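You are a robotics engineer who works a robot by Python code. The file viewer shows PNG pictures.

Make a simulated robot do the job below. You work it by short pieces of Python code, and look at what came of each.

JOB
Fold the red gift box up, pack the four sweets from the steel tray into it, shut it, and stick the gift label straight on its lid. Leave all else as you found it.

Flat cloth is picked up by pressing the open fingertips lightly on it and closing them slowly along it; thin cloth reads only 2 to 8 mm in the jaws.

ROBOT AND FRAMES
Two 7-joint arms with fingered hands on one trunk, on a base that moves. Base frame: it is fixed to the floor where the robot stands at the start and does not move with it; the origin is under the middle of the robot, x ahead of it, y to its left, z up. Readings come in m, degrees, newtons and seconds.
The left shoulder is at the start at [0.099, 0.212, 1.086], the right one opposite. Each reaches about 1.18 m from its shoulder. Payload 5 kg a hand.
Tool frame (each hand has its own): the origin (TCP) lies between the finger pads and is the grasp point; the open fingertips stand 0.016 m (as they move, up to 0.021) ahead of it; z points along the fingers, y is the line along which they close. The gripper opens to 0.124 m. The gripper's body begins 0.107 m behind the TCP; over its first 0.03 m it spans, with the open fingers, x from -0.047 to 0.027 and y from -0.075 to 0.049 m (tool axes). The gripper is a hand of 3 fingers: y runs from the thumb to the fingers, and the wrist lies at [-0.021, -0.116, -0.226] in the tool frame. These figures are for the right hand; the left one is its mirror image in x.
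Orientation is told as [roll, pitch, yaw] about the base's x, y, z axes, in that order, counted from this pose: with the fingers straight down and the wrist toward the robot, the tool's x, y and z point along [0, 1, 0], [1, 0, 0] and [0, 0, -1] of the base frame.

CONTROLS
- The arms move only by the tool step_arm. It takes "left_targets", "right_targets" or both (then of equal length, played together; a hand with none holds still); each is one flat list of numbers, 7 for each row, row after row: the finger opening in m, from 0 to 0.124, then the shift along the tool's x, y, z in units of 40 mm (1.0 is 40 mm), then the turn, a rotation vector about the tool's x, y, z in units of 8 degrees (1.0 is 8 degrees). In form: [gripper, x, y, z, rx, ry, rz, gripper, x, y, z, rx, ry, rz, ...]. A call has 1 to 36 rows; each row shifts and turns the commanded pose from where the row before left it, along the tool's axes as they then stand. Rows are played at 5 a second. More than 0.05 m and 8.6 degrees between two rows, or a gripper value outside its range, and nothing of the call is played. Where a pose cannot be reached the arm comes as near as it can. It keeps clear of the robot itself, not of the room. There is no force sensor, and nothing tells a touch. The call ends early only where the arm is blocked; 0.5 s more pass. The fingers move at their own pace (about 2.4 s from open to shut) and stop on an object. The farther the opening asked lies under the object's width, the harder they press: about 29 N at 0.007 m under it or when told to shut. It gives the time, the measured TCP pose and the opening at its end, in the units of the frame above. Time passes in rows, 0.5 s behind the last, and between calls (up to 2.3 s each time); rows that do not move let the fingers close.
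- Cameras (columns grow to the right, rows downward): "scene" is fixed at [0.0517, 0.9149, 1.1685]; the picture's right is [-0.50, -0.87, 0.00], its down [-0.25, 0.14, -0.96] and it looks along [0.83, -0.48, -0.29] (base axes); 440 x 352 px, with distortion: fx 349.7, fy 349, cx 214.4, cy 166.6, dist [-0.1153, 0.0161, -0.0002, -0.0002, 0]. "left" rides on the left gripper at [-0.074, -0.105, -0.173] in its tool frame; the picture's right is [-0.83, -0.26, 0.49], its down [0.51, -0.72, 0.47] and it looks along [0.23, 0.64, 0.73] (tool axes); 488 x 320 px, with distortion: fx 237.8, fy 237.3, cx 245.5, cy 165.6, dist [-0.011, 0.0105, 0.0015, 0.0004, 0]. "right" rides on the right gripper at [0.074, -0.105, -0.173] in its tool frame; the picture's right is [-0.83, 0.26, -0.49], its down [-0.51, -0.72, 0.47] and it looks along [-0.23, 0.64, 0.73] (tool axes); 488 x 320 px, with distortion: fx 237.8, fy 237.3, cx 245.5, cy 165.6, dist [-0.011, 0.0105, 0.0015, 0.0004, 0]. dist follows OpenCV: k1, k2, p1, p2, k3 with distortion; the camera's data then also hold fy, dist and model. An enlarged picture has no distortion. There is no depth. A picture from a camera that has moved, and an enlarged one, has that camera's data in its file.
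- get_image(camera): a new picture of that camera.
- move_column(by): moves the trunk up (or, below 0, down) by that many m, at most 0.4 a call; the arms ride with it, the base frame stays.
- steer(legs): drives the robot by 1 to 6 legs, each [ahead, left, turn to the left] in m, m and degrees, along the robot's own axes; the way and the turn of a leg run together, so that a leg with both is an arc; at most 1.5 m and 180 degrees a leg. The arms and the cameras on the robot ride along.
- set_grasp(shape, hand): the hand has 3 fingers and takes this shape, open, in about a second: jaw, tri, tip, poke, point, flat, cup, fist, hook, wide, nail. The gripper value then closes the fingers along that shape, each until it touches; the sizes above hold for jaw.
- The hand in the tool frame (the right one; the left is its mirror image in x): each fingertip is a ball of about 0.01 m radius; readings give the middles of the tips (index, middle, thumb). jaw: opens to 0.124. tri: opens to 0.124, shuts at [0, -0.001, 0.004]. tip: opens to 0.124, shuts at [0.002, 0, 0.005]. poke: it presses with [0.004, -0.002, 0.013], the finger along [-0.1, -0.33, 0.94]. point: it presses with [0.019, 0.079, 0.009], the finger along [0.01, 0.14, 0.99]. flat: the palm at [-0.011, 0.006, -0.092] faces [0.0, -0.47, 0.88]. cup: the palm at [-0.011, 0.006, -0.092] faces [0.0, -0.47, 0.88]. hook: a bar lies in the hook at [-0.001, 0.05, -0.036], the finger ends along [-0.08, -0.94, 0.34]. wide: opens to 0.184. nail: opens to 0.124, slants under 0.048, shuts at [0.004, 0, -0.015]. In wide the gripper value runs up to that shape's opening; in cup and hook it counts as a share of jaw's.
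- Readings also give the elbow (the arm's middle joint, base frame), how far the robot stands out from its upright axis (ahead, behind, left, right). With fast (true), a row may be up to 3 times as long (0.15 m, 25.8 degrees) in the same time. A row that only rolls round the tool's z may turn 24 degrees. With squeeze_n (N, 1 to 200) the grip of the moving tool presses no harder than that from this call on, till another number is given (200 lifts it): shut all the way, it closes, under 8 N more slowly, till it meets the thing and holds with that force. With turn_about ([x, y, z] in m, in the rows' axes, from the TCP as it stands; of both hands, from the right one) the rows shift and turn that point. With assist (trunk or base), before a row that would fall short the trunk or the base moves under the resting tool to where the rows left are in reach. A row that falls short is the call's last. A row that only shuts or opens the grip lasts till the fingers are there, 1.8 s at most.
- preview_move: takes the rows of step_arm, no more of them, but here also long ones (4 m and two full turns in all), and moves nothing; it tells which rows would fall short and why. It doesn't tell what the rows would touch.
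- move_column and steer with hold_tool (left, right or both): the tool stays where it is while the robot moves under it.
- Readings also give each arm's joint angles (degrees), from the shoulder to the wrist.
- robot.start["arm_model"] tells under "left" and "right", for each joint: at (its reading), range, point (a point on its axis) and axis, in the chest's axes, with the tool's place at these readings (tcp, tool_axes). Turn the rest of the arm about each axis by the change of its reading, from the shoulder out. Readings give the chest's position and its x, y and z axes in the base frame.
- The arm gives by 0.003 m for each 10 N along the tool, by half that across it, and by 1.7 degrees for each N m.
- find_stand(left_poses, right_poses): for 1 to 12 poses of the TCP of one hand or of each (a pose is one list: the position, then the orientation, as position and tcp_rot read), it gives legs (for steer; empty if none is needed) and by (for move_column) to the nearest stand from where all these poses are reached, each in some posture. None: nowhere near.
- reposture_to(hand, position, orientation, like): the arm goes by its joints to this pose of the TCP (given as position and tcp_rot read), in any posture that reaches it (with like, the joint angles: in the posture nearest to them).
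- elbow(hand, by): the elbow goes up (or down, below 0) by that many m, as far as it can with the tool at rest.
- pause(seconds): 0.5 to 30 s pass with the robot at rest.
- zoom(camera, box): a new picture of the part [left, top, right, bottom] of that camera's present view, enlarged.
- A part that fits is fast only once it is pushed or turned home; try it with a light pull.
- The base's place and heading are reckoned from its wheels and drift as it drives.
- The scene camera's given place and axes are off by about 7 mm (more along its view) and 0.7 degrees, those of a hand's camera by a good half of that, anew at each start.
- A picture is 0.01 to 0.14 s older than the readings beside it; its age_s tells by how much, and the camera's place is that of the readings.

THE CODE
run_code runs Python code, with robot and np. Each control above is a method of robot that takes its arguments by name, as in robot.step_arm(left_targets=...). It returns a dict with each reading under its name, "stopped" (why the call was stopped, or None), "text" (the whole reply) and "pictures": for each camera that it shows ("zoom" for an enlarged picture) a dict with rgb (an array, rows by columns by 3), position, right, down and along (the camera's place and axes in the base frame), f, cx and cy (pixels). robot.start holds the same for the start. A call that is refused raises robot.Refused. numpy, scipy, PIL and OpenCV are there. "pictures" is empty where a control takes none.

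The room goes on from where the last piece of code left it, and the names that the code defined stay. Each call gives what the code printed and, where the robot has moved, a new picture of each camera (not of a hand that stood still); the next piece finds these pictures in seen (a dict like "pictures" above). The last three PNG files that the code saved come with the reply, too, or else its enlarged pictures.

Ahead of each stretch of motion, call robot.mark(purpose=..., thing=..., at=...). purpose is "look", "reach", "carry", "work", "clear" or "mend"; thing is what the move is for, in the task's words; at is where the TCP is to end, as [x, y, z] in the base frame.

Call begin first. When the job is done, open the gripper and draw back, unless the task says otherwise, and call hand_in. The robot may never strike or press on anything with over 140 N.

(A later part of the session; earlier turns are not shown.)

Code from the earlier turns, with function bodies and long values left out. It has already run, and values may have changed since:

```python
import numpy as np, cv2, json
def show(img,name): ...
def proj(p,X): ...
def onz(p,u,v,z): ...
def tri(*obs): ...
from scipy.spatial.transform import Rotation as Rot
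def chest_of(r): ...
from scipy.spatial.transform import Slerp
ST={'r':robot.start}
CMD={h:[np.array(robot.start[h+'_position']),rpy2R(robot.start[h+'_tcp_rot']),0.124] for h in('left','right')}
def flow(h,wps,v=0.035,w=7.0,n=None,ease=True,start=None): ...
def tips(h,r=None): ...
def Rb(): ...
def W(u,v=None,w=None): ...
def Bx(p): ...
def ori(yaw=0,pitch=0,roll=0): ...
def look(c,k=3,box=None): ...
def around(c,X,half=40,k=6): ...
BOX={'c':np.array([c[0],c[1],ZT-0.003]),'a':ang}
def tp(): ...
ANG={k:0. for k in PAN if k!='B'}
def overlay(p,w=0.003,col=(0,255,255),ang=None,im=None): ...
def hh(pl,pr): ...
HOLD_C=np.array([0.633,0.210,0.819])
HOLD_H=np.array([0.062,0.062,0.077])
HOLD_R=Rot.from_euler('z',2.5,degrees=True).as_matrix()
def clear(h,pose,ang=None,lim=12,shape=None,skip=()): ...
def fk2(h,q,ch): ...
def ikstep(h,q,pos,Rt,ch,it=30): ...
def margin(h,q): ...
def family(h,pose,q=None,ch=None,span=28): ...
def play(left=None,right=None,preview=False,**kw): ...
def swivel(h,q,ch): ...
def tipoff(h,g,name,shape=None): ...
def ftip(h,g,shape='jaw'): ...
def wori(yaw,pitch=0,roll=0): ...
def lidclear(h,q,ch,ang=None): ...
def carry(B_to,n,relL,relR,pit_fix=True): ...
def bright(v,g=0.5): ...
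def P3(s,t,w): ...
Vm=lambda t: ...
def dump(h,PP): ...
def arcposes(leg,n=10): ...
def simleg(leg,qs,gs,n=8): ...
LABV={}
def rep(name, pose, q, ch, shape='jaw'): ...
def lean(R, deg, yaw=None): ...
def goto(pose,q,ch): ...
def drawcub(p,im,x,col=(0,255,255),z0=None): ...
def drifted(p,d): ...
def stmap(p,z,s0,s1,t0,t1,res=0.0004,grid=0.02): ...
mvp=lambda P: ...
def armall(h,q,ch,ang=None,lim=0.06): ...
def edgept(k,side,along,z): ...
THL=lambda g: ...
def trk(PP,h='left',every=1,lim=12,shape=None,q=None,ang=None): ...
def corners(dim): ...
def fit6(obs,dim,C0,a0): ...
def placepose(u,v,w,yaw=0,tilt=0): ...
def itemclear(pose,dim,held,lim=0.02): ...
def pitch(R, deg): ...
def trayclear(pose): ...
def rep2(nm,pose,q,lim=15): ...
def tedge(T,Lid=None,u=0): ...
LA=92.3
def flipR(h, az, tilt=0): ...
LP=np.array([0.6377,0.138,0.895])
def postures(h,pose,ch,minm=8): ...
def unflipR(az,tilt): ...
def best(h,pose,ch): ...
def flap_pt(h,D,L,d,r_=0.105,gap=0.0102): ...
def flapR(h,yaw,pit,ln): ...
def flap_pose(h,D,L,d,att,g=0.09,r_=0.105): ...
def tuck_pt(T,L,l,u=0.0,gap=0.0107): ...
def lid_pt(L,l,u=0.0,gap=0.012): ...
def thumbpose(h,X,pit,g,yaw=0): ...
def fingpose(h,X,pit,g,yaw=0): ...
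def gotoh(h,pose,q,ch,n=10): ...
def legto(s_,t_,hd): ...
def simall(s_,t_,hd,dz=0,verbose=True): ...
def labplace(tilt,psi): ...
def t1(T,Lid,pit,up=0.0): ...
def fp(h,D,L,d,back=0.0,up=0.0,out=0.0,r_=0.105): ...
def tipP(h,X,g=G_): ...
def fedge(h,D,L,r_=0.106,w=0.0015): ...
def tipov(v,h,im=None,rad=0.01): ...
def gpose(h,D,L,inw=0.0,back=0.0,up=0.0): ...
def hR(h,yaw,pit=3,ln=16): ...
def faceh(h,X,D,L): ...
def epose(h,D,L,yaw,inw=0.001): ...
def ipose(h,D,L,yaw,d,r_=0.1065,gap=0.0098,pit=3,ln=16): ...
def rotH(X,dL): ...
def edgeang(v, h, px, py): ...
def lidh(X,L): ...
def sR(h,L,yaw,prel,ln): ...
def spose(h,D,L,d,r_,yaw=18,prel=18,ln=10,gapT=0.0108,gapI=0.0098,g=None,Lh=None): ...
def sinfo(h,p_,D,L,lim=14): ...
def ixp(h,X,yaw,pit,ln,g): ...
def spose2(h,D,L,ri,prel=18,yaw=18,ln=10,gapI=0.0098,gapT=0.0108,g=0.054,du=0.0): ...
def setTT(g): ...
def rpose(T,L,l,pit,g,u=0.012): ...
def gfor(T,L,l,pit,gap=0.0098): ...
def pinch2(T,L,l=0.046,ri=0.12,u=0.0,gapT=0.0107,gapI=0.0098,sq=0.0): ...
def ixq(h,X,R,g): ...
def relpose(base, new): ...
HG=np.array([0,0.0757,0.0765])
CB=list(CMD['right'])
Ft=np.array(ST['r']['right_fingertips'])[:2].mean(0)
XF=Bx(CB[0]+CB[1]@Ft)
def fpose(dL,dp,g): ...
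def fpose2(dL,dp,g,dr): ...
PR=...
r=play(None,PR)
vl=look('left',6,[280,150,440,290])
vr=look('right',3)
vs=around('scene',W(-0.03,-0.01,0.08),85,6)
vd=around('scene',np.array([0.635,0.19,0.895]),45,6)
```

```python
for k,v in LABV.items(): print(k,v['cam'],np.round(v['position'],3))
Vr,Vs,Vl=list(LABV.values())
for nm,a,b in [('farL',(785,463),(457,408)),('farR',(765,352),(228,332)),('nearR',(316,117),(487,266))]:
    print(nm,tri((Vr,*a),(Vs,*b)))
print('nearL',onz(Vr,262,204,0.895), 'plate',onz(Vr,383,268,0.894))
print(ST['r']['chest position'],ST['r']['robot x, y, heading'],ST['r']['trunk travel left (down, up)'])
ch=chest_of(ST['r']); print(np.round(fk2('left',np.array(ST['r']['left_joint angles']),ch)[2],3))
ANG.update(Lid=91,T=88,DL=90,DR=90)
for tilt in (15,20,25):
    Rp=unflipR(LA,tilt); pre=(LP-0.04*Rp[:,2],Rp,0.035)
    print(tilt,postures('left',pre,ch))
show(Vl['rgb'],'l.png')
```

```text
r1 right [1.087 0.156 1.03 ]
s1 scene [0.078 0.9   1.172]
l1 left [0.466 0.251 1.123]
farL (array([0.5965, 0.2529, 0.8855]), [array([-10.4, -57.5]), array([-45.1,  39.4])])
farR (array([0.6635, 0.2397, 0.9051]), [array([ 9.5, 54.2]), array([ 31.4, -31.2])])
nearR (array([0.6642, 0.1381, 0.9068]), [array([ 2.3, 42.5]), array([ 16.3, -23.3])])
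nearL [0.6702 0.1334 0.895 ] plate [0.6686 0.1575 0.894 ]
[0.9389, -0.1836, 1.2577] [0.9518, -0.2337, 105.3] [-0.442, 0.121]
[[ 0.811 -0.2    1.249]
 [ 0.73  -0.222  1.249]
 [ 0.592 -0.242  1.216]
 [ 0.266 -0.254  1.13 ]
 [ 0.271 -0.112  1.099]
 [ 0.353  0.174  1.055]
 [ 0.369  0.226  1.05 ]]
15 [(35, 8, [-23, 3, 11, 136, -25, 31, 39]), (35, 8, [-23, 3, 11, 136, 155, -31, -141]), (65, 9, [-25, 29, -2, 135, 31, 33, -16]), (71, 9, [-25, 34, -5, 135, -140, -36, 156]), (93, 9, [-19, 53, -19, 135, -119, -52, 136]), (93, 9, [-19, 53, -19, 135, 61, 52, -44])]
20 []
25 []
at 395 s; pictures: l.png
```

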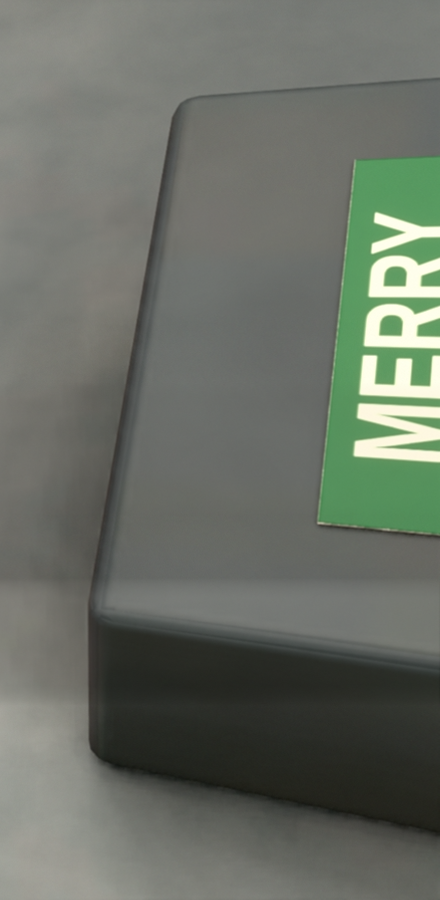

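```python
LC={}
for nm,a,b in [('farR',(785,463),(228,332)),('farL',(765,352),(457,408)),('nearR',(262,204),(487,266))]:
    x=tri((Vr,*a),(Vs,*b)); LC[nm]=x[0]; print(nm,x)
print('nearL',onz(Vr,316,117,0.895), 'plate',onz(Vr,383,268,0.894))
print([onz(Vs,*p,0.8955) for p in [(228,332),(457,408),(487,266)]],[onz(Vl,*p,0.8955) for p in [(355,159),(317,523)]])
Rp=unflipR(LA,15); pre=(LP-0.04*Rp[:,2],Rp,0.035)
wp=[(np.array([0.46,0.27,0.985]),ori(-22,56),0.042),(np.array([0.52,0.14,0.955]),wori(-2,68),0.038),(np.array([0.60,0.092,0.915]),wori(2.3,74),0.035),pre]
PL=flow('left',wp,v=0.04)
trk(PL,'left',1,lim=25,shape='jaw'); play(PL,None,preview=True)
```

```text
farR (array([0.6673, 0.2472, 0.8957]), [array([-0.4, -1.6]), array([-1.3,  1. ])])
farL (array([0.5912, 0.2444, 0.896 ]), [array([-0.3, -2.3]), array([-1.9,  1.8])])
nearR (array([0.6729, 0.1333, 0.8962]), [array([-0.3, -1.9]), array([-1. ,  1.1])])
nearL [0.5937 0.1307 0.895 ] plate [0.6686 0.1575 0.894 ]
[array([0.6683, 0.2458, 0.8955]), array([0.5929, 0.2416, 0.8955]), array([0.675 , 0.1303, 0.8955])] [array([0.6691, 0.2456, 0.8955]), array([0.5927, 0.2425, 0.8955])]
0 [-0.055  0.281  0.17 ] 0.046  [ 41  75 -31 113  61   4   9] 30 arm {} {}
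1 [-0.062  0.242  0.169] 0.045  [ 19  72  -9 118  66   4   1] 25 arm {} {}
2 [-0.066  0.204  0.168] 0.043  [  5  68   5 123  66   4  -4] 21 arm {} {}
3 [-0.069  0.167  0.166] 0.042  [ -6  64  13 126  65   6  -6] 17 arm {} {}
4 [-0.069  0.128  0.162] 0.041  [-13  58  18 130  63   9  -8] 14 arm {} {}
5 [-0.064  0.089  0.154] 0.04  [-20  53  19 133  60  14 -10] 11 arm {} {}
6 [-0.054  0.052  0.144] 0.039  [-24  49  18 135  56  20 -12] 8 arm {} {'holder': (70, 'thtip')}
7 [-0.041  0.021  0.133] 0.038  [-27  45  15 136  53  25 -14] 7 arm {} {'holder': (49, 'thtip')}
8 [-0.021 -0.009  0.118] 0.037  [-29  42  10 137  49  30 -17] 7 arm {} {'holder': (38, 'thtip')}
9 [ 0.007 -0.034  0.101] 0.035  [-29  39   4 136  44  35 -20] 7 arm {} {'holder': (47, 'thtip')}
10 [ 0.041 -0.043  0.09 ] 0.035  [-26  36  -2 136  41  36 -23] 8 arm {} {'holder': (47, 'midtip')}
11 [ 0.06  -0.043  0.086] 0.035  [-25  34  -5 135  40  36 -24] 8 arm {} {'holder': (41, 'midtip')}
12 rows; every row is in reach
left fingertips at the last pose, as now bent (base frame): [[0.647, 0.112, 0.937], [0.623, 0.112, 0.936], [0.64, 0.094, 0.872]]
at 395 s; pictures: scene
```

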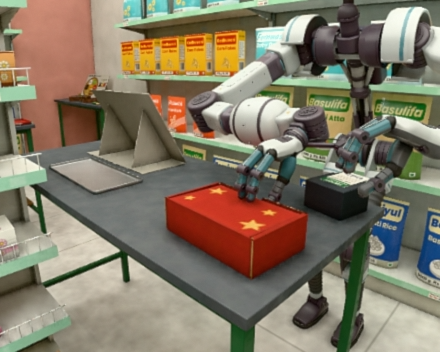

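```python
LA=92.5; LNE=np.array([0.635,0.1305,0.896]); LD=np.array([np.cos(np.radians(LA)),np.sin(np.radians(LA)),0]); LP=LNE+0.010*LD
def Ry(a): return Rot.from_euler('y',a,degrees=True).as_matrix()
def labplace(tilt,psi,lt=None,v0=0.057,w0=0.078):
    R=unflipR(BOX['a']+90,tilt)@Ry(psi); dl=unflipR(BOX['a']+90,tilt if lt is None else lt)[:,2]
    return W(0,v0,w0)-dl*0.104-R@[0,0,0.004],R
q0=np.array(ST['r']['left_joint angles'])
for psi in (-25,-12,0,12):
    Rp=unflipR(LA,15)@Ry(psi); pk=(LP-Rp@[0,0,0.004],Rp,0.0); pre=(pk[0]-0.035*LD,Rp,0.035)
    q=q0.copy()
    for p_ in flow('left',wp[:3]+[pre]): q,ok=ikstep('left',q,p_[0],p_[1],ch,40)
    qp=q.copy(); q,ok=gotoh('left',pk,q,ch); print('psi',psi,'pre',np.round(qp).astype(int),'pick',np.round(q).astype(int),int(swivel('left',q,ch)),armall('left',q,ch),clear('left',pk,lim=10,shape='jaw'))
    q,ok=gotoh('left',(pk[0]+[0,0.05,0.14],unflipR(95,30)@Ry(psi),0),q,ch)
    for tilt,lt in ((35,35),(30,30),(35,18),(40,18),(30,18)):
        pl_=(*labplace(tilt,psi,lt),0.0); q2,ok=gotoh('left',pl_,q,ch)
        print('    ',tilt,lt,ok,np.round(q2).astype(int),int(swivel('left',q2,ch)),armall('left',q2,ch),clear('left',pl_,lim=14,shape='jaw'))
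```

```text
psi -25 pre [-20  57  -8 128  37  47   1] pick [-13  56 -11 126  38  44   2] 91 {} {'holder': (-3, 'midtip')}
     35 35 True [ 36  15  -8 111  42 -25  -6] 18 {'holder': -42, 'table': 0} {'holder': (22, 'wrist')}
     30 30 True [ 35  19 -11 110  47 -16 -11] 23 {'holder': -53, 'table': -8} {'holder': (-5, 'wrist')}
     35 18 True [ 33  17  -9 111  44 -22  -8] 20 {'holder': -53, 'table': -9} {'holder': (-5, 'wrist'), 'F': (13, 'th2')}
     40 18 True [ 34  15  -7 112  40 -30  -4] 17 {'holder': -44, 'table': -4} {'holder': (15, 'wrist')}
     30 18 True [ 33  20 -12 110  48 -13 -12] 25 {'holder': -52, 'table': -12} {'holder': (-25, 'wrist'), 'F': (11, 'th2'), 'Lid': (13, 'th2')}
psi -12 pre [-23  46  -6 132  39  41 -12] pick [-17  45  -7 131  41  37 -13] 77 {} {'holder': (-2, 'midtip')}
     35 35 True [ 34  -3   0 115  25 -33 -17] -2 {'holder': -42, 'table': 3} {'holder': (34, 'wrist')}
     30 30 True [ 32   0  -2 114  31 -25 -21] 0 {'holder': -54, 'table': -6} {'holder': (5, 'wrist')}
     35 18 True [ 31  -2   0 115  28 -30 -19] -2 {'holder': -49, 'table': -3} {'holder': (7, 'wrist')}
     40 18 True [ 32  -3   1 116  23 -38 -15] -3 {'holder': -38, 'table': 4} {'holder': (28, 'wrist')}
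     30 18 True [ 30   1  -2 113  33 -22 -22] 1 {'holder': -49, 'table': -15} {'holder': (-15, 'wrist'), 'F': (12, 'th2')}
psi 0 pre [-24  34  -5 134  40  37 -24] pick [-18  32  -6 133  41  32 -25] 58 {} {'holder': (0, 'idxtip')}
     35 35 True [ 33 -19   5 117  15 -33 -31] -21 {'holder': -28, 'table': 20} {'holder': (40, 'wrist')}
     30 30 True [ 30 -16   4 115  21 -25 -35] -19 {'holder': -44, 'table': 7} {'holder': (10, 'wrist')}
     35 18 True [ 30 -18   5 116  17 -30 -33] -21 {'holder': -38, 'table': 11} {'holder': (12, 'wrist')}
     40 18 True [ 32 -20   6 118  12 -38 -30] -23 {'holder': -23, 'table': 23} {'holder': (34, 'wrist')}
     30 18 True [ 28 -15   3 115  23 -23 -36] -18 {'holder': -48, 'table': -2} {'holder': (-10, 'wrist'), 'F': (14, 'th2')}
psi 12 pre [-24  22  -6 135  39  34 -35] pick [-19  20  -7 134  40  30 -37] 31 {} {'holder': (-1, 'idxtip')}
     35 35 True [ 33 -34  11 116   9 -27 -49] -39 {'holder': 32, 'table': 45} {'holder': (41, 'wrist')}
     30 30 True [ 30 -30   8 115  16 -19 -51] -35 {'holder': 11, 'table': 23} {'holder': (12, 'wrist')}
     35 18 True [ 30 -32  10 116  12 -24 -50] -38 {'holder': 14, 'table': 30} {'holder': (15, 'wrist')}
     40 18 True [ 32 -35  12 117   5 -30 -48] -41 {'holder': 34, 'table': 47} {'holder': (36, 'wrist')}
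     30 18 True [ 28 -28   7 114  18 -17 -52] -34 {'holder': -7, 'table': 13} {'holder': (-6, 'wrist'), 'F': (12, 'th2')}
at 395 s; pictures: none, as the robot has not moved
```

```python
print(HOLD_C,HOLD_H,np.round(HOLD_R,3))
def runq(q,PPs,ch_):
    out=[]
    for p_ in PPs:
        q,ok=ikstep('left',q,p_[0],p_[1],ch_,40); a=armall('left',q,ch_,lim=0.2); out.append((q.copy(),ok,min(a.get('holder',200),a.get('table',200)),margin('left',q)[0]))
    return q,out
for dz in (0,0.1):
  ch_=(ch[0]+[0,0,dz],ch[1])
  for psi in (0,-15,-30,-45):
    Rp=unflipR(LA,15)@Ry(psi); pk=(LP-Rp@[0,0,0.004],Rp,0.0); pre=(pk[0]-0.035*Rp[:,2]*[1,1,0],Rp,0.035)
    Rm=Rot.from_matrix(CMD['left'][1]); sl=Slerp([0,1],Rot.from_matrix([CMD['left'][1],Rp]))
    A_=flow('left',[(np.array([0.46,0.27,0.985]),sl(0.3).as_matrix(),0.042),(np.array([0.52,0.14,0.955]),sl(0.7).as_matrix(),0.038),pre,pk],v=0.04)
    q,o1=runq(q0,A_,ch_); qk=q.copy()
    for via in ((0.63,0.2,1.0),(0.55,0.25,1.02)):
        pl_=(*labplace(35,psi,18),0.0); up=(labplace(35,psi,35)[0]+[0,0,0.03],pl_[1],0.0)
        B_=flow('left',[(pk[0]+[0,-0.01,0.04],Rp,0),(np.array(via),unflipR(96,28)@Ry(psi),0),up,pl_],v=0.04,start=pk)
        q,o2=runq(qk,B_,ch_)
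        print(dz,psi,via[0],'pick',np.round(qk).astype(int),'m',int(min(x[3] for x in o1)),'place',np.round(q).astype(int),int(swivel('left',q,ch_)),'clr',min(x[2] for x in o2[3:]),o2[-1][2],clear('left',pl_,lim=14,shape='jaw'),'min|q6|',int(min(abs(x[0][5]) for x in o2)))
```

```text
[0.633 0.21  0.819] [0.062 0.062 0.077] [[ 0.999 -0.044  0.   ]
 [ 0.044  0.999  0.   ]
 [ 0.     0.     1.   ]]
0 0 0.63 pick [-18  33  -7 133  42  33 -26] m 7 place [ 30 -20   7 116  20 -31 -38] -24 clr -34 -34 {'holder': (12, 'wrist')} min|q6| 4
0 0 0.55 pick [-18  33  -7 133  42  33 -26] m 7 place [ 30 -17   4 116  16 -30 -31] -19 clr -39 -39 {'holder': (12, 'wrist')} min|q6| 0
0 -15 0.63 pick [-16  51 -10 130  44  40 -13] m 11 place [ 31  -3   2 114  36 -32 -25] -3 clr -52 -52 {'holder': (5, 'wrist')} min|q6| 10
0 -15 0.55 pick [-16  51 -10 130  44  40 -13] m 11 place [ 31   2  -1 114  32 -29 -17] 2 clr -50 -50 {'holder': (5, 'wrist')} min|q6| 5
0 -30 0.63 pick [ 15  76 -49 125  56  61 -10] m 17 place [ 53  49 -48 109 125  18 -57] 66 clr -8 -8 {'holder': (-8, 'wrist'), 'F': (13, 'th2')} min|q6| 17
0 -30 0.55 pick [ 15  76 -49 125  56  61 -10] m 17 place [ 55  50 -50 109 124  19 -55] 68 clr -8 -8 {'holder': (-8, 'wrist'), 'F': (13, 'th2')} min|q6| 16
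0 -45 0.63 pick [ 30  77 -61 118  44  64  10] m 22 place [ 61  52 -56 101  64  17  17] 74 clr 15 15 {'holder': (15, 'wrist'), 'F': (12, 'th2'), 'Lid': (13, 'th2')} min|q6| 10
0 -45 0.55 pick [ 30  77 -61 118  44  64  10] m 22 place [ 56  50 -50 101  54  14  24] 70 clr 15 15 {'holder': (15, 'wrist'), 'F': (12, 'th2'), 'Lid': (13, 'th2')} min|q6| 8
0.1 0 0.63 pick [ -8  44 -25 119  51  52 -34] m 19 place [  34   24  -30  107  130   31 -109] 32 clr -10 -10 {'holder': (12, 'wrist')} min|q6| 18
0.1 0 0.55 pick [ -8  44 -25 119  51  52 -34] m 19 place [  37   28  -35  107  128   35 -103] 38 clr -6 -6 {'holder': (12, 'wrist')} min|q6| 20
0.1 -15 0.63 pick [  3  59 -38 116  52  58 -21] m 23 place [ 42  37 -40 105 124  25 -79] 52 clr 1 1 {'holder': (5, 'wrist')} min|q6| 24
0.1 -15 0.55 pick [  3  59 -38 116  52  58 -21] m 23 place [ 43  39 -43 105 123  27 -76] 55 clr 4 4 {'holder': (5, 'wrist')} min|q6| 25
0.1 -30 0.63 pick [ 16  66 -51 111  46  63  -4] m 27 place [ 42  39 -38  99  84  11 -27] 55 clr -8 -8 {'holder': (-8, 'wrist'), 'F': (13, 'th2')} min|q6| 10
0.1 -30 0.55 pick [ 16  66 -51 111  46  63  -4] m 27 place [ 40  37 -35  99  79   8 -24] 52 clr -8 -8 {'holder': (-8, 'wrist'), 'F': (13, 'th2')} min|q6| 7
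0.1 -45 0.63 pick [ 28  67 -61 105  37  67  14] m 32 place [ 58  47 -60  91  51  26  26] 75 clr 15 15 {'holder': (15, 'wrist'), 'F': (12, 'th2'), 'Lid': (13, 'th2')} min|q6| 19
0.1 -45 0.55 pick [ 28  67 -61 105  37  67  14] m 32 place [ 55  46 -56  91  46  24  29] 72 clr 15 15 {'holder': (15, 'wrist'), 'F': (12, 'th2'), 'Lid': (13, 'th2')} min|q6| 18
at 395 s; pictures: none, as the robot has not moved
```

```python
def atswivel(pose,q,ch_,sw):
    F=family('left',pose,q,ch_,span=30); return min(F,key=lambda q_:abs(swivel('left',q_,ch_)-sw))
for dz in (0,):
  ch_=(ch[0]+[0,0,dz],ch[1])
  for psi in (0,-8):
    Rp=unflipR(LA,15)@Ry(psi); pk=(LP-Rp@[0,0,0.004],Rp,0.0); pre=(pk[0]-0.035*Rp[:,2]*[1,1,0],Rp,0.035)
    sl=Slerp([0,1],Rot.from_matrix([CMD['left'][1],Rp]))
    A_=flow('left',[(np.array([0.46,0.27,0.985]),sl(0.3).as_matrix(),0.042),(np.array([0.52,0.14,0.955]),sl(0.7).as_matrix(),0.038),pre,pk],v=0.04)
    qk,o1=runq(q0,A_,ch_)
    lift=(pk[0]+[0,0.0,0.05],Rp,0); q1,_=runq(qk,flow('left',[lift],start=pk),ch_)
    print('lift',np.round(q1).astype(int),int(swivel('left',q1,ch_)),np.round(fk2('left',q1,ch_)[2][3],3))
    for sw in (80,95,110,125):
        q2=atswivel(lift,q1,ch_,sw)
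        pl_=(*labplace(38,psi,18),0.0); up=(labplace(38,psi,38)[0]+[0,0,0.03],pl_[1],0.0)
        B_=flow('left',[(np.array((0.63,0.25,1.0)),unflipR(96,28)@Ry(psi),0),up,pl_],v=0.04,start=lift)
        q,o2=runq(q2,B_,ch_)
        print(dz,psi,sw,'elb',np.round(fk2('left',q2,ch_)[2][3],2),np.round(q2).astype(int),'place',np.round(q).astype(int),int(swivel('left',q,ch_)),'clr',min(x[2] for x in o2),o2[-1][2],clear('left',pl_,lim=14,shape='jaw'),'min|q6|',int(min(abs(x[0][5]) for x in o2)),'m',int(min(x[3] for x in o2)))
    for qq in family('left',pl_,q,ch_,span=20)[::3]: print('     ',int(swivel('left',qq,ch_)),np.round(qq).astype(int),armall('left',qq,ch_,lim=0.1))
```

```text
lift [-20  31  -2 140  45  26 -28] 56 [ 0.563 -0.548  0.939]
0 0 80 elb [ 0.41 -0.48  1.01] [-15  54 -17 140  70  47 -50] place [  45   33  -37  117  149   47 -117] 44 clr -21 -21 {'holder': (25, 'wrist')} min|q6| 33 m -1
0 0 95 elb [ 0.34 -0.41  1.05] [ -4  66 -33 140  77  61 -55] place [  49   37  -43  117  148   50 -111] 50 clr -16 -16 {'holder': (25, 'wrist')} min|q6| 49 m -1
0 0 110 elb [ 0.29 -0.33  1.09] [ 26  74 -67 140  81  74 -58] place [ 61  44 -58 117 147  56 -98] 63 clr 2 2 {'holder': (25, 'wrist')} min|q6| 56 m -1
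0 0 125 elb [ 0.27 -0.24  1.12] [  73   74 -118  140   85   88  -60] place [ 94  49 -99 117 149  70 -74] 92 clr 25 25 {'holder': (25, 'wrist')} min|q6| 68 m -1
      92 [ 94  49 -99 117 149  70 -74] {'holder': 25}
      82 [ 82  49 -85 117 148  65 -82] {'holder': 25}
      72 [ 70  47 -70 117 147  61 -90] {'holder': 18, 'table': 92}
      62 [ 59  43 -56 117 147  55 -99] {'holder': -1, 'table': 71}
      50 [  50   37  -44  117  148   50 -110] {'holder': -16, 'table': 46}
      38 [  42   29  -33  117  151   44 -123] {'holder': -24, 'table': 23}
      26 [  37   20  -24  117  156   40 -137] {'holder': -30, 'table': 12}
      95 [  98   48 -104  117  150   71  -71] {'holder': 25}
      106 [ 109   45 -118  117  152   76  -63] {'holder': 25}
      117 [ 120   40 -132  117  156   80  -54] {'holder': 25}
      130 [ 129   32 -144  117  160   84  -43] {'holder': 25}
      144 [ 135   22 -155  117  166   88  -31] {'holder': 25}
      158 [ 139   11 -165  117  173   90  -19] {'holder': 25}
      173 [ 142   -1 -173  117  180   91   -6] {'holder': 25}
lift [-19  44  -4 138  51  33 -25] 74 [ 0.467 -0.523  0.984]
0 -8 80 elb [ 0.45 -0.51  0.99] [-19  48  -6 138  55  36 -28] place [ 32 -15   7 117  26 -39 -32] -18 clr -39 -39 {'holder': (22, 'wrist')} min|q6| 13 m 0
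0 -8 95 elb [ 0.36 -0.46  1.04] [-14  61 -17 138  67  49 -39] place [  48   40  -41  117  152   41 -106] 52 clr -9 -9 {'holder': (22, 'wrist')} min|q6| 31 m 0
0 -8 110 elb [ 0.3  -0.37  1.1 ] [  6  75 -44 138  75  64 -45] place [ 53  43 -48 117 149  43 -99] 59 clr 0 0 {'holder': (22, 'wrist')} min|q6| 43 m 0
0 -8 125 elb [ 0.27 -0.28  1.14] [  62   79 -105  138   80   78  -48] place [ 85  52 -89 117 145  57 -72] 87 clr 22 22 {'holder': (22, 'wrist')} min|q6| 56 m 0
      87 [ 85  52 -89 117 145  57 -72] {'holder': 22, 'table': 99}
      78 [ 73  51 -74 117 146  53 -80] {'holder': 22, 'table': 99}
      68 [ 62  48 -60 117 147  48 -89] {'holder': 14, 'table': 85}
      58 [  52   43  -47  117  150   43 -100] {'holder': -2, 'table': 64}
      47 [  45   36  -36  117  154   38 -113] {'holder': -15, 'table': 43}
      36 [  39   29  -27  117  161   35 -127] {'holder': -24, 'table': 21}
      26 [  36   21  -20  117  169   33 -143] {'holder': -31, 'table': 10}
      90 [ 89  52 -93 117 145  59 -69] {'holder': 22, 'table': 99}
      99 [ 101   51 -108  117  146   63  -61] {'holder': 22, 'table': 99}
      109 [ 113   47 -122  117  148   68  -53] {'holder': 22, 'table': 99}
      121 [ 123   41 -136  117  150   73  -44] {'holder': 22, 'table': 99}
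      134 [ 131   33 -148  117  154   79  -34] {'holder': 22, 'table': 99}
      148 [ 136   22 -159  117  159   84  -22] {'holder': 22, 'table': 99}
      163 [ 140   11 -169  117  165   88  -10] {'holder': 22, 'table': 99}
at 395 s; pictures: none, as the robot has not moved
```

```python
for dz in (0.11,):
  ch_=(ch[0]+[0,0,dz],ch[1]); st0=(CMD['left'][0]+[0,0,dz],CMD['left'][1],0.047)
  for psi in (-6,-12,-18):
   for ptilt in (12,20):
    Rp=unflipR(LA,ptilt)@Ry(psi); pk=(LP-Rp@[0,0,0.004],Rp,0.0); pre=(pk[0]-0.035*Rp[:,2]*[1,1,0],Rp,0.035)
    sl=Slerp([0,1],Rot.from_matrix([CMD['left'][1],Rp]))
    A_=flow('left',[(np.array([0.50,0.25,1.03]),sl(0.4).as_matrix(),0.042),(np.array([0.57,0.125,0.955]),sl(0.85).as_matrix(),0.038),pre,pk],v=0.04,start=st0)
    qk,o1=runq(q0,A_,ch_)
    for tilt,via,vt in ((38,(0.62,0.28,0.99),22),(42,(0.62,0.28,0.99),22),(42,(0.55,0.28,1.0),22)):
        pl_=(*labplace(tilt,psi,20),0.0); up=(labplace(tilt,psi,tilt)[0]+[0,0,0.02],pl_[1],0.0)
        B_=flow('left',[(pk[0]+[0,-0.005,0.04],Rp,0),(np.array(via)+[0,0,0.03],unflipR(96,vt+8)@Ry(psi),0),up,pl_],v=0.04,start=pk)
        q,o2=runq(qk,B_,ch_)
        print(psi,ptilt,tilt,via[0],'pick',np.round(qk).astype(int),int(swivel('left',qk,ch_)),'m',int(min(x[3] for x in o1+o2)),'place',np.round(q).astype(int),int(swivel('left',q,ch_)),'clr',min(x[2] for x in o2[3:]),o2[-1][2],clear('left',pl_,lim=14,shape='jaw'),'min|q6|',int(min(abs(x[0][5]) for x in o2)))
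```

```text
-6 12 38 0.62 pick [ -9  40 -19 115  37  50 -16] 74 m 9 place [ 27 -11   4 107  34 -24 -39] -13 clr -7 -7 {'holder': (27, 'wrist')} min|q6| 7
-6 12 42 0.62 pick [ -9  40 -19 115  37  50 -16] 74 m 6 place [ 28 -14   6 108  28 -30 -36] -17 clr 2 2 {} min|q6| 5
-6 12 42 0.55 pick [ -9  40 -19 115  37  50 -16] 74 m 9 place [ 28 -11   4 108  26 -29 -31] -14 clr 1 1 {} min|q6| 0
-6 20 38 0.62 pick [-13  39 -15 120  40  39 -18] 73 m 9 place [ 27  -9   3 107  31 -23 -35] -11 clr -7 -7 {'holder': (27, 'wrist')} min|q6| 0
-6 20 42 0.62 pick [-13  39 -15 120  40  39 -18] 73 m 8 place [ 28 -12   5 108  26 -29 -33] -14 clr 1 1 {} min|q6| 0
-6 20 42 0.55 pick [-13  39 -15 120  40  39 -18] 73 m 10 place [ 28  -9   3 108  24 -28 -28] -11 clr 2 2 {} min|q6| 4
-12 12 38 0.62 pick [ -6  46 -23 114  38  53 -13] 84 m 11 place [ 28  -4   2 106  42 -24 -36] -5 clr -11 -11 {'holder': (23, 'wrist')} min|q6| 6
-12 12 42 0.62 pick [ -6  46 -23 114  38  53 -13] 84 m 11 place [ 29  -7   4 107  35 -31 -32] -9 clr -2 -2 {'holder': (40, 'wrist')} min|q6| 9
-12 12 42 0.55 pick [ -6  46 -23 114  38  53 -13] 84 m 14 place [ 28  -4   2 107  33 -29 -27] -5 clr -1 -1 {'holder': (40, 'wrist')} min|q6| 10
-12 20 38 0.62 pick [-10  47 -19 119  42  43 -14] 84 m 10 place [ 28  -3   1 106  40 -23 -33] -3 clr -11 -11 {'holder': (23, 'wrist')} min|q6| 7
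-12 20 42 0.62 pick [-10  47 -19 119  42  43 -14] 84 m 10 place [ 29  -6   3 107  34 -30 -30] -7 clr -1 -1 {'holder': (40, 'wrist')} min|q6| 6
-12 20 42 0.55 pick [-10  47 -19 119  42  43 -14] 84 m 12 place [ 28  -3   1 107  32 -28 -25] -4 clr -1 -1 {'holder': (40, 'wrist')} min|q6| 4
-18 12 38 0.62 pick [ -2  52 -28 112  39  56  -9] 92 m 13 place [ 28   4  -2 104  50 -22 -33] 4 clr -15 -15 {'holder': (18, 'wrist')} min|q6| 6
-18 12 42 0.62 pick [ -2  52 -28 112  39  56  -9] 92 m 13 place [ 29   0   1 106  43 -29 -29] 0 clr -5 -5 {'holder': (35, 'wrist')} min|q6| 3
-18 12 42 0.55 pick [ -2  52 -28 112  39  56  -9] 92 m 16 place [ 29   4  -3 106  40 -26 -21] 5 clr -4 -4 {'holder': (35, 'wrist')} min|q6| 8
-18 20 38 0.62 pick [ -6  53 -24 117  44  47 -10] 93 m 12 place [ 28   4  -2 104  50 -22 -33] 4 clr -15 -15 {'holder': (18, 'wrist')} min|q6| 2
-18 20 42 0.62 pick [ -6  53 -24 117  44  47 -10] 93 m 12 place [ 29   0   1 106  43 -29 -29] 0 clr -4 -4 {'holder': (35, 'wrist')} min|q6| 0
-18 20 42 0.55 pick [ -6  53 -24 117  44  47 -10] 93 m 14 place [ 29   4  -2 106  40 -27 -22] 4 clr -4 -4 {'holder': (35, 'wrist')} min|q6| 8
at 395 s; pictures: none, as the robot has not moved
```

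```python
for dz in (0,0.11):
  ch_=(ch[0]+[0,0,dz],ch[1]); st0=(CMD['left'][0]+[0,0,dz],CMD['left'][1],0.047)
  for psi in (-10,-18):
    Rp=unflipR(LA,14)@Ry(psi); pk=(LP-Rp@[0,0,0.004],Rp,0.0); pre=(pk[0]-0.035*Rp[:,2]*[1,1,0],Rp,0.035)
    sl=Slerp([0,1],Rot.from_matrix([CMD['left'][1],Rp]))
    A_=flow('left',[(np.array([0.46,0.27,0.985+dz*0.5]),sl(0.3).as_matrix(),0.042),(np.array([0.52,0.14,0.955]),sl(0.65).as_matrix(),0.038),pre,pk],v=0.04,start=st0)
    qk,o1=runq(q0,A_,ch_); print(dz,psi,'pick',np.round(qk).astype(int),int(swivel('left',qk,ch_)),'m',int(min(x[3] for x in o1)))
    for vx,vt,dl in ((0.62,12,0),(0.55,12,0),(0.55,12,-15),(0.5,12,-15),(0.55,22,-20),(0.5,25,-30)):
        pl_=(*labplace(38,psi,20),0.0); up=(labplace(38,psi,38)[0]+[0,0,0.02],pl_[1],0.0)
        B_=flow('left',[(pk[0]+[0,-0.005,0.035],Rp,0),(np.array((vx,0.32,1.0)),unflipR(96+dl,vt)@Ry(psi),0),up,pl_],v=0.04,start=pk)
        q,o2=runq(qk,B_,ch_)
        print('   ',vx,vt,dl,'m',int(min(x[3] for x in o2)),'place',np.round(q).astype(int),int(swivel('left',q,ch_)),'clr',min(x[2] for x in o2[3:]),o2[-1][2],'min|q6|',int(min(abs(x[0][5]) for x in o2)))
```

```text
0 -10 pick [-16  48 -11 130  47  41 -21] 80 m 10
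    0.62 12 0 m 5 place [ 33 -16   9 116  29 -41 -35] -19 clr -40 -40 min|q6| 8
    0.55 12 0 m 7 place [ 32 -13   7 116  28 -39 -31] -16 clr -40 -39 min|q6| 8
    0.55 12 -15 m 8 place [ 32  -6   2 116  23 -36 -19] -7 clr -40 -40 min|q6| 7
    0.5 12 -15 m 8 place [ 32  -5   1 116  22 -35 -17] -5 clr -40 -40 min|q6| 1
    0.55 22 -20 m 7 place [ 32  -1  -2 116  19 -34 -11] -1 clr -40 -40 min|q6| 2
    0.5 25 -30 m 7 place [ 33  12 -11 116   5 -31  15] 14 clr -36 -36 min|q6| 1
0 -18 pick [  4  71 -39 128  62  60 -26] 110 m 12
    0.62 12 0 m 8 place [ 56  48 -51 114 148  33 -86] 65 clr 3 17 min|q6| 24
    0.55 12 0 m 9 place [ 57  49 -53 114 147  34 -84] 66 clr 18 18 min|q6| 22
    0.55 12 -15 m 10 place [ 33   2  -1 114  34 -34 -15] 2 clr -45 -45 min|q6| 1
    0.5 12 -15 m 10 place [ 33   4  -2 114  33 -33 -13] 4 clr -45 -45 min|q6| 8
    0.55 22 -20 m 9 place [ 33   9  -5 114  28 -31  -4] 10 clr -43 -43 min|q6| 5
    0.5 25 -30 m 10 place [ 37  25 -19 114   5 -25  33] 31 clr -32 -32 min|q6| 1
0.11 -10 pick [ -6  48 -26 115  44  53 -19] 87 m 21
    0.62 12 0 m 7 place [ 28 -12   8 106  44 -28 -48] -15 clr -9 -9 min|q6| 1
    0.55 12 0 m 8 place [ 28 -11   7 106  43 -28 -46] -14 clr -9 -9 min|q6| 0
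    0.55 12 -15 m 16 place [ 27  -4   1 106  35 -23 -31] -4 clr -10 -10 min|q6| 8
    0.5 12 -15 m 17 place [ 27  -2   0 106  33 -22 -28] -3 clr -10 -10 min|q6| 2
    0.55 22 -20 m 20 place [ 27   0  -2 106  30 -20 -22] 0 clr -9 -9 min|q6| 0
    0.5 25 -30 m 21 place [ 28   7  -8 106  14 -18   0] 9 clr -8 -8 min|q6| 0
0.11 -18 pick [  2  57 -36 113  47  58 -14] 100 m 23
    0.62 12 0 m 19 place [ 28   0   1 104  53 -25 -39] 0 clr -15 -15 min|q6| 14
    0.55 12 0 m 20 place [ 28   1   0 104  52 -24 -37] 1 clr -15 -15 min|q6| 14
    0.55 12 -15 m 24 place [ 29   9  -6 104  43 -18 -22] 11 clr -13 -13 min|q6| 2
    0.5 12 -15 m 24 place [ 29  10  -8 104  40 -17 -17] 13 clr -12 -12 min|q6| 1
    0.55 22 -20 m 23 place [ 29  13 -10 104  35 -15 -10] 16 clr -11 -11 min|q6| 2
    0.5 25 -30 m 23 place [ 31  18 -15 104  17 -13  14] 24 clr -8 -8 min|q6| 1
at 395 s; pictures: none, as the robot has not moved
```

```python
PSI=-19; PT=14
Rp=unflipR(LA,PT)@Ry(PSI); pk=(LP-Rp@[0,0,0.004],Rp,0.0); pre=(pk[0]-0.035*Rp[:,2]*[1,1,0],Rp,0.032)
sl=Slerp([0,1],Rot.from_matrix([CMD['left'][1],Rp]))
PL=flow('left',[(np.array([0.46,0.27,0.985]),sl(0.3).as_matrix(),0.042),(np.array([0.52,0.14,0.955]),sl(0.65).as_matrix(),0.036),(np.array([0.585,0.098,0.91]),sl(0.95).as_matrix(),0.032),pre],v=0.035)
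trk(PL,'left',1,lim=25,shape='jaw')
pr_=Bx(CMD['right'][0])
WAIT=fingpose('right',[0.035,0.055,0.17],-6,0.058,45)
PR=flow('right',[(W(pr_+[0,0,0.02]),CMD['right'][1],0.058),(W(pr_+[0.01,0.005,0.07]),ori(8,20),0.058),WAIT],v=0.03,n=len(PL))
trk(PR,'right',2,lim=15)
up=(*labplace(36,PSI,36),0.0); print(hh((up[0]+[0,0,0.02],up[1],0.0),WAIT), hh(up,fingpose('right',[0.008,0.044,0.089],-8,0.058,45)))
play(PL,PR,preview=True)
```

```text
0 [-0.055  0.283  0.17 ] 0.046  [ 47  76 -37 113  60   6  12] 31 arm {} {}
1 [-0.061  0.248  0.169] 0.045  [ 31  79 -25 116  66  11   5] 27 arm {} {}
2 [-0.065  0.215  0.168] 0.044  [ 17  83 -16 119  74  19  -2] 24 arm {} {}
3 [-0.068  0.181  0.167] 0.043  [  4  94 -14 122  83  35  -7] 21 arm {} {}
4 [-0.069  0.148  0.164] 0.041  [  3 101 -21 124  85  48  -9] 19 arm {} {}
5 [-0.067  0.112  0.159] 0.04  [  4 103 -28 127  84  56 -11] 17 arm {} {}
6 [-0.061  0.077  0.152] 0.038  [  4 103 -33 129  82  63 -13] 15 arm {} {}
7 [-0.052  0.046  0.143] 0.037  [  3 102 -37 130  79  67 -16] 13 arm {} {'holder': (67, 'thtip')}
8 [-0.04   0.019  0.132] 0.036  [  1  99 -38 131  76  70 -18] 13 arm {} {'holder': (49, 'thtip')}
9 [-0.023 -0.007  0.114] 0.034  [ -1  93 -39 130  71  72 -21] 13 arm {} {'holder': (37, 'thtip')}
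10 [-0.    -0.027  0.095] 0.032  [ -2  85 -39 129  65  71 -22] 15 arm {} {'holder': (41, 'thtip')}
11 [ 0.029 -0.034  0.083] 0.032  [ -1  79 -40 129  61  68 -23] 15 arm {} {'holder': (32, 'midtip')}
12 [ 0.046 -0.034  0.078] 0.032  [  0  75 -40 129  60  66 -24] 15 arm {} {'holder': (26, 'midtip')}
0 [0.16 0.3  0.08] 0.058  [ 86  19 -84 108  -5 -92  86] 22 arm {} {'Lid': (9, 'midtip')}
2 [0.166 0.302 0.126] 0.058  [ 90  21 -79 111   7 -90  79] 25 arm {} {}
4 [0.175 0.309 0.148] 0.058  [ 93  24 -76 110  20 -84  70] 31 arm {} {}
6 [0.186 0.324 0.162] 0.058  [ 96  26 -74 106  33 -78  59] 37 arm {} {}
8 [0.199 0.347 0.171] 0.058  [ 99  26 -73 100  46 -73  45] 42 arm {} {}
10 [0.213 0.376 0.177] 0.058  [102  25 -73  90  59 -70  29] 44 arm {} {}
12 [0.225 0.403 0.179] 0.058  [104  23 -72  81  68 -71  15] 44 arm {} {}
(52, 'idxtip', 'idxtip') (26, 'idx1', 'palm')
13 rows; every row is in reach
left fingertips at the last pose, as now bent (base frame): [[0.632, 0.114, 0.929], [0.61, 0.121, 0.927], [0.625, 0.099, 0.864]]
right fingertips at the last pose, as now bent (base frame): [[0.647, 0.586, 0.989], [0.658, 0.606, 0.988], [0.717, 0.549, 0.999]]
at 395 s; pictures: scene
```

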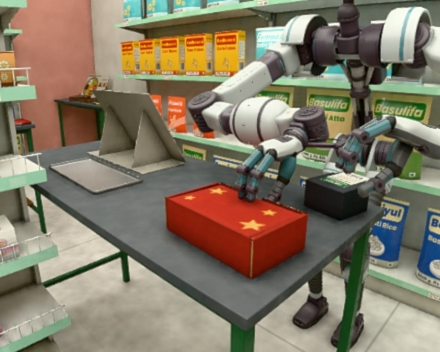

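```python
robot.mark(purpose='reach',thing='gift label on its dispenser',at=[float(x) for x in PL[-1][0]])
r=play(PL,PR,squeeze_n=8)
print(np.round(tips('left'),4),r['left_fingertips'],swivel('left',np.array(r['left_joint angles']),chest_of(r)))
vl=look('left',3); vr=look('right',3); vs=around('scene',W(-0.03,-0.1,0.08),110,4)
show(vl['rgb'],'l.png'); show(overlay(vr),'r.png'); show(vs['rgb'],'s.png')
```

```text
t=398.5 stopped: None
  left [0.6236 0.1045 0.898 ] rot [-18.9, -76.3, 92.4] w 0.0335 err mm [0.2 0.3 1.1] deg 0.3 elbow [0.2856, -0.3479, 1.1205] q [13.8, 78.3, -55.7, 128.6, 62.8, 69.7, -26.8]
  right [0.6844 0.5702 0.9986] rot [0.3, 6.0, 146.0] w 0.0582 err mm [ 1. -2.  1.] deg 0.3 elbow [1.1695, 0.3619, 1.1579] q [103.5, 22.7, -71.5, 81.0, 68.5, -70.9, 14.8]
[[0.633  0.1134 0.9221]
 [0.6104 0.1194 0.921 ]
 [0.6245 0.1007 0.8716]] [[-0.0084, 0.0254, 0.0056], [0.015, 0.026, 0.005], [0.0001, -0.0266, 0.0026]] 128.16476621957173
at 399 s; pictures: scene, right, left, l.png, r.png, s.png
```

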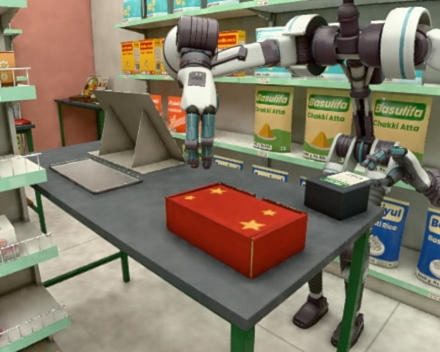

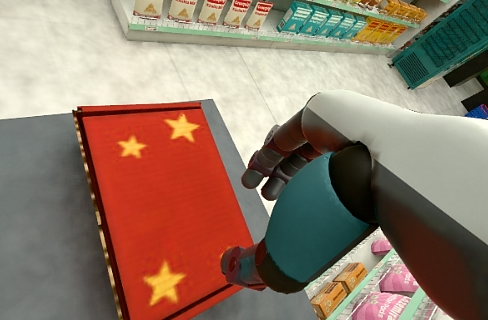

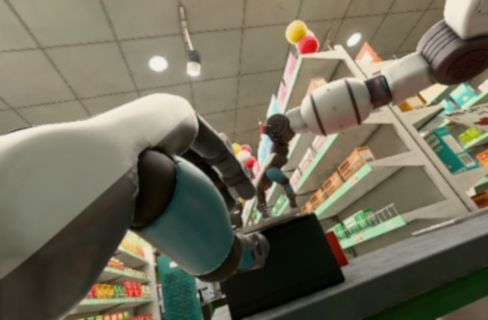

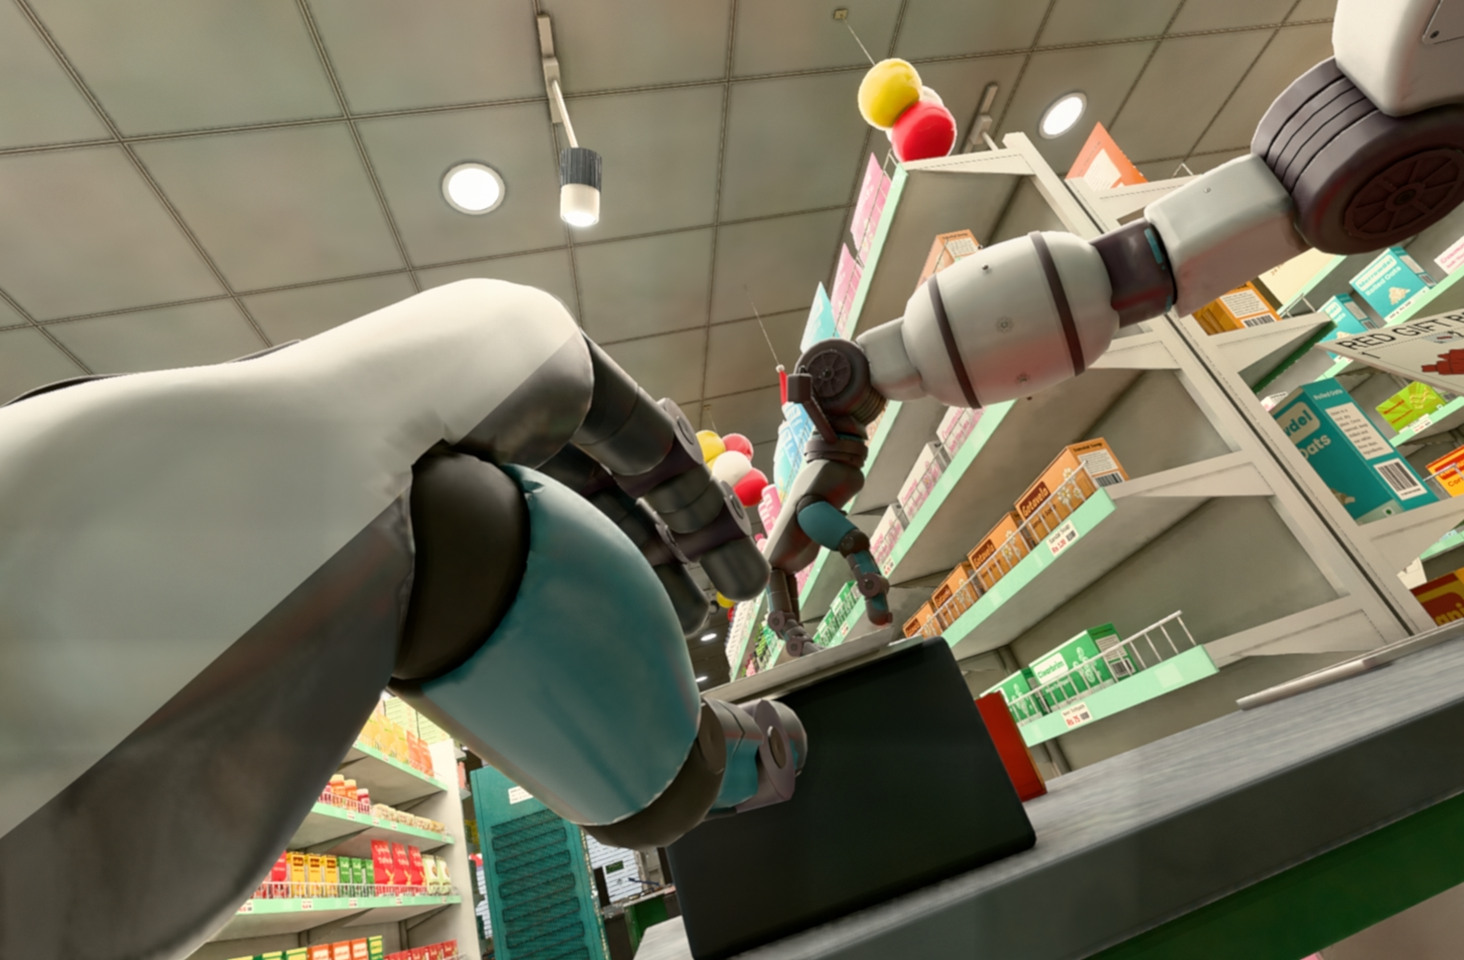

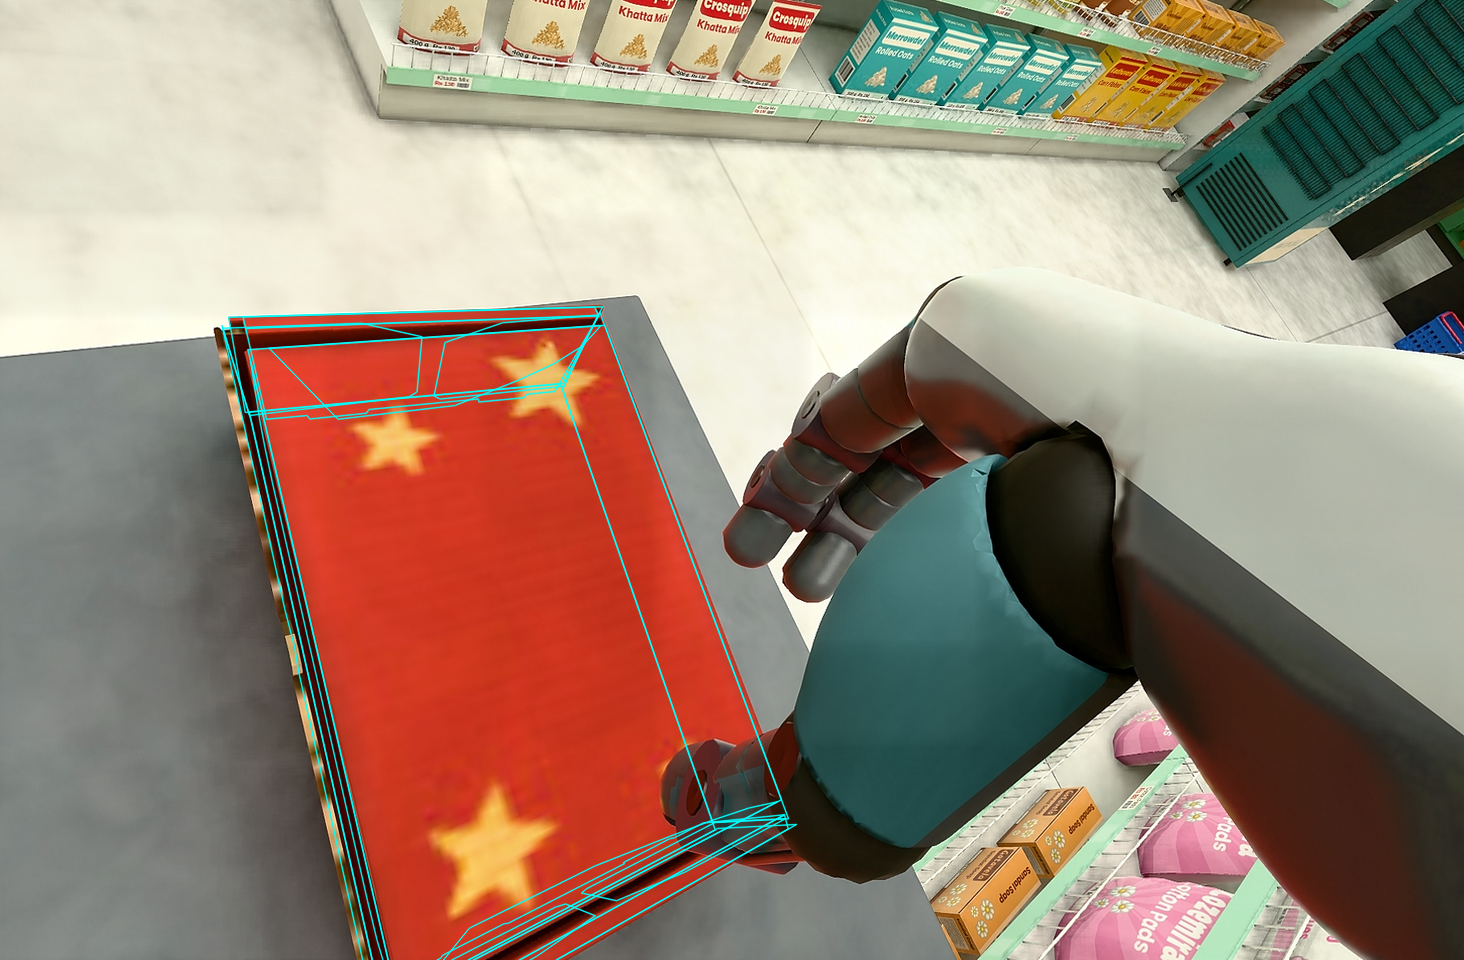

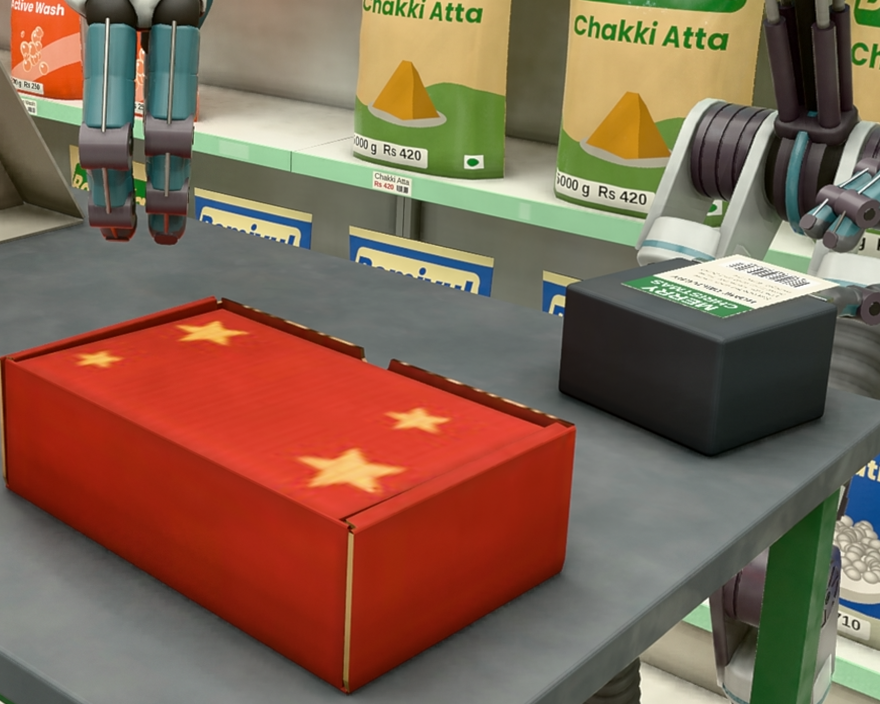

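```python
vl=look('left',6,[215,180,335,260]); vs=around('scene',np.array([0.63,0.15,0.897]),42,6)
CN=np.array([[0.668,0.2465,0.896],[0.592,0.243,0.896],[0.597,0.129,0.896],[0.673,0.132,0.896]])
def polyov(v,X,im=None,col=(0,255,255)):
    im=v['rgb'].copy() if im is None else im
    for a,b in zip(X,np.roll(X,-1,0)): cv2.line(im,tuple(map(int,np.round(proj(v,a)*4))),tuple(map(int,np.round(proj(v,b)*4))),col,1,cv2.LINE_AA,2)
    return im
show(np.vstack([vl['rgb'],tipov(vl,'left',polyov(vl,CN))]),'l.png'); show(np.hstack([vs['rgb'],tipov(vs,'left',polyov(vs,CN))]),'s.png')
print(vl['position'])
```

```text
[ 0.6443 -0.103   0.8419]
at 399 s; pictures: l.png, s.png
```

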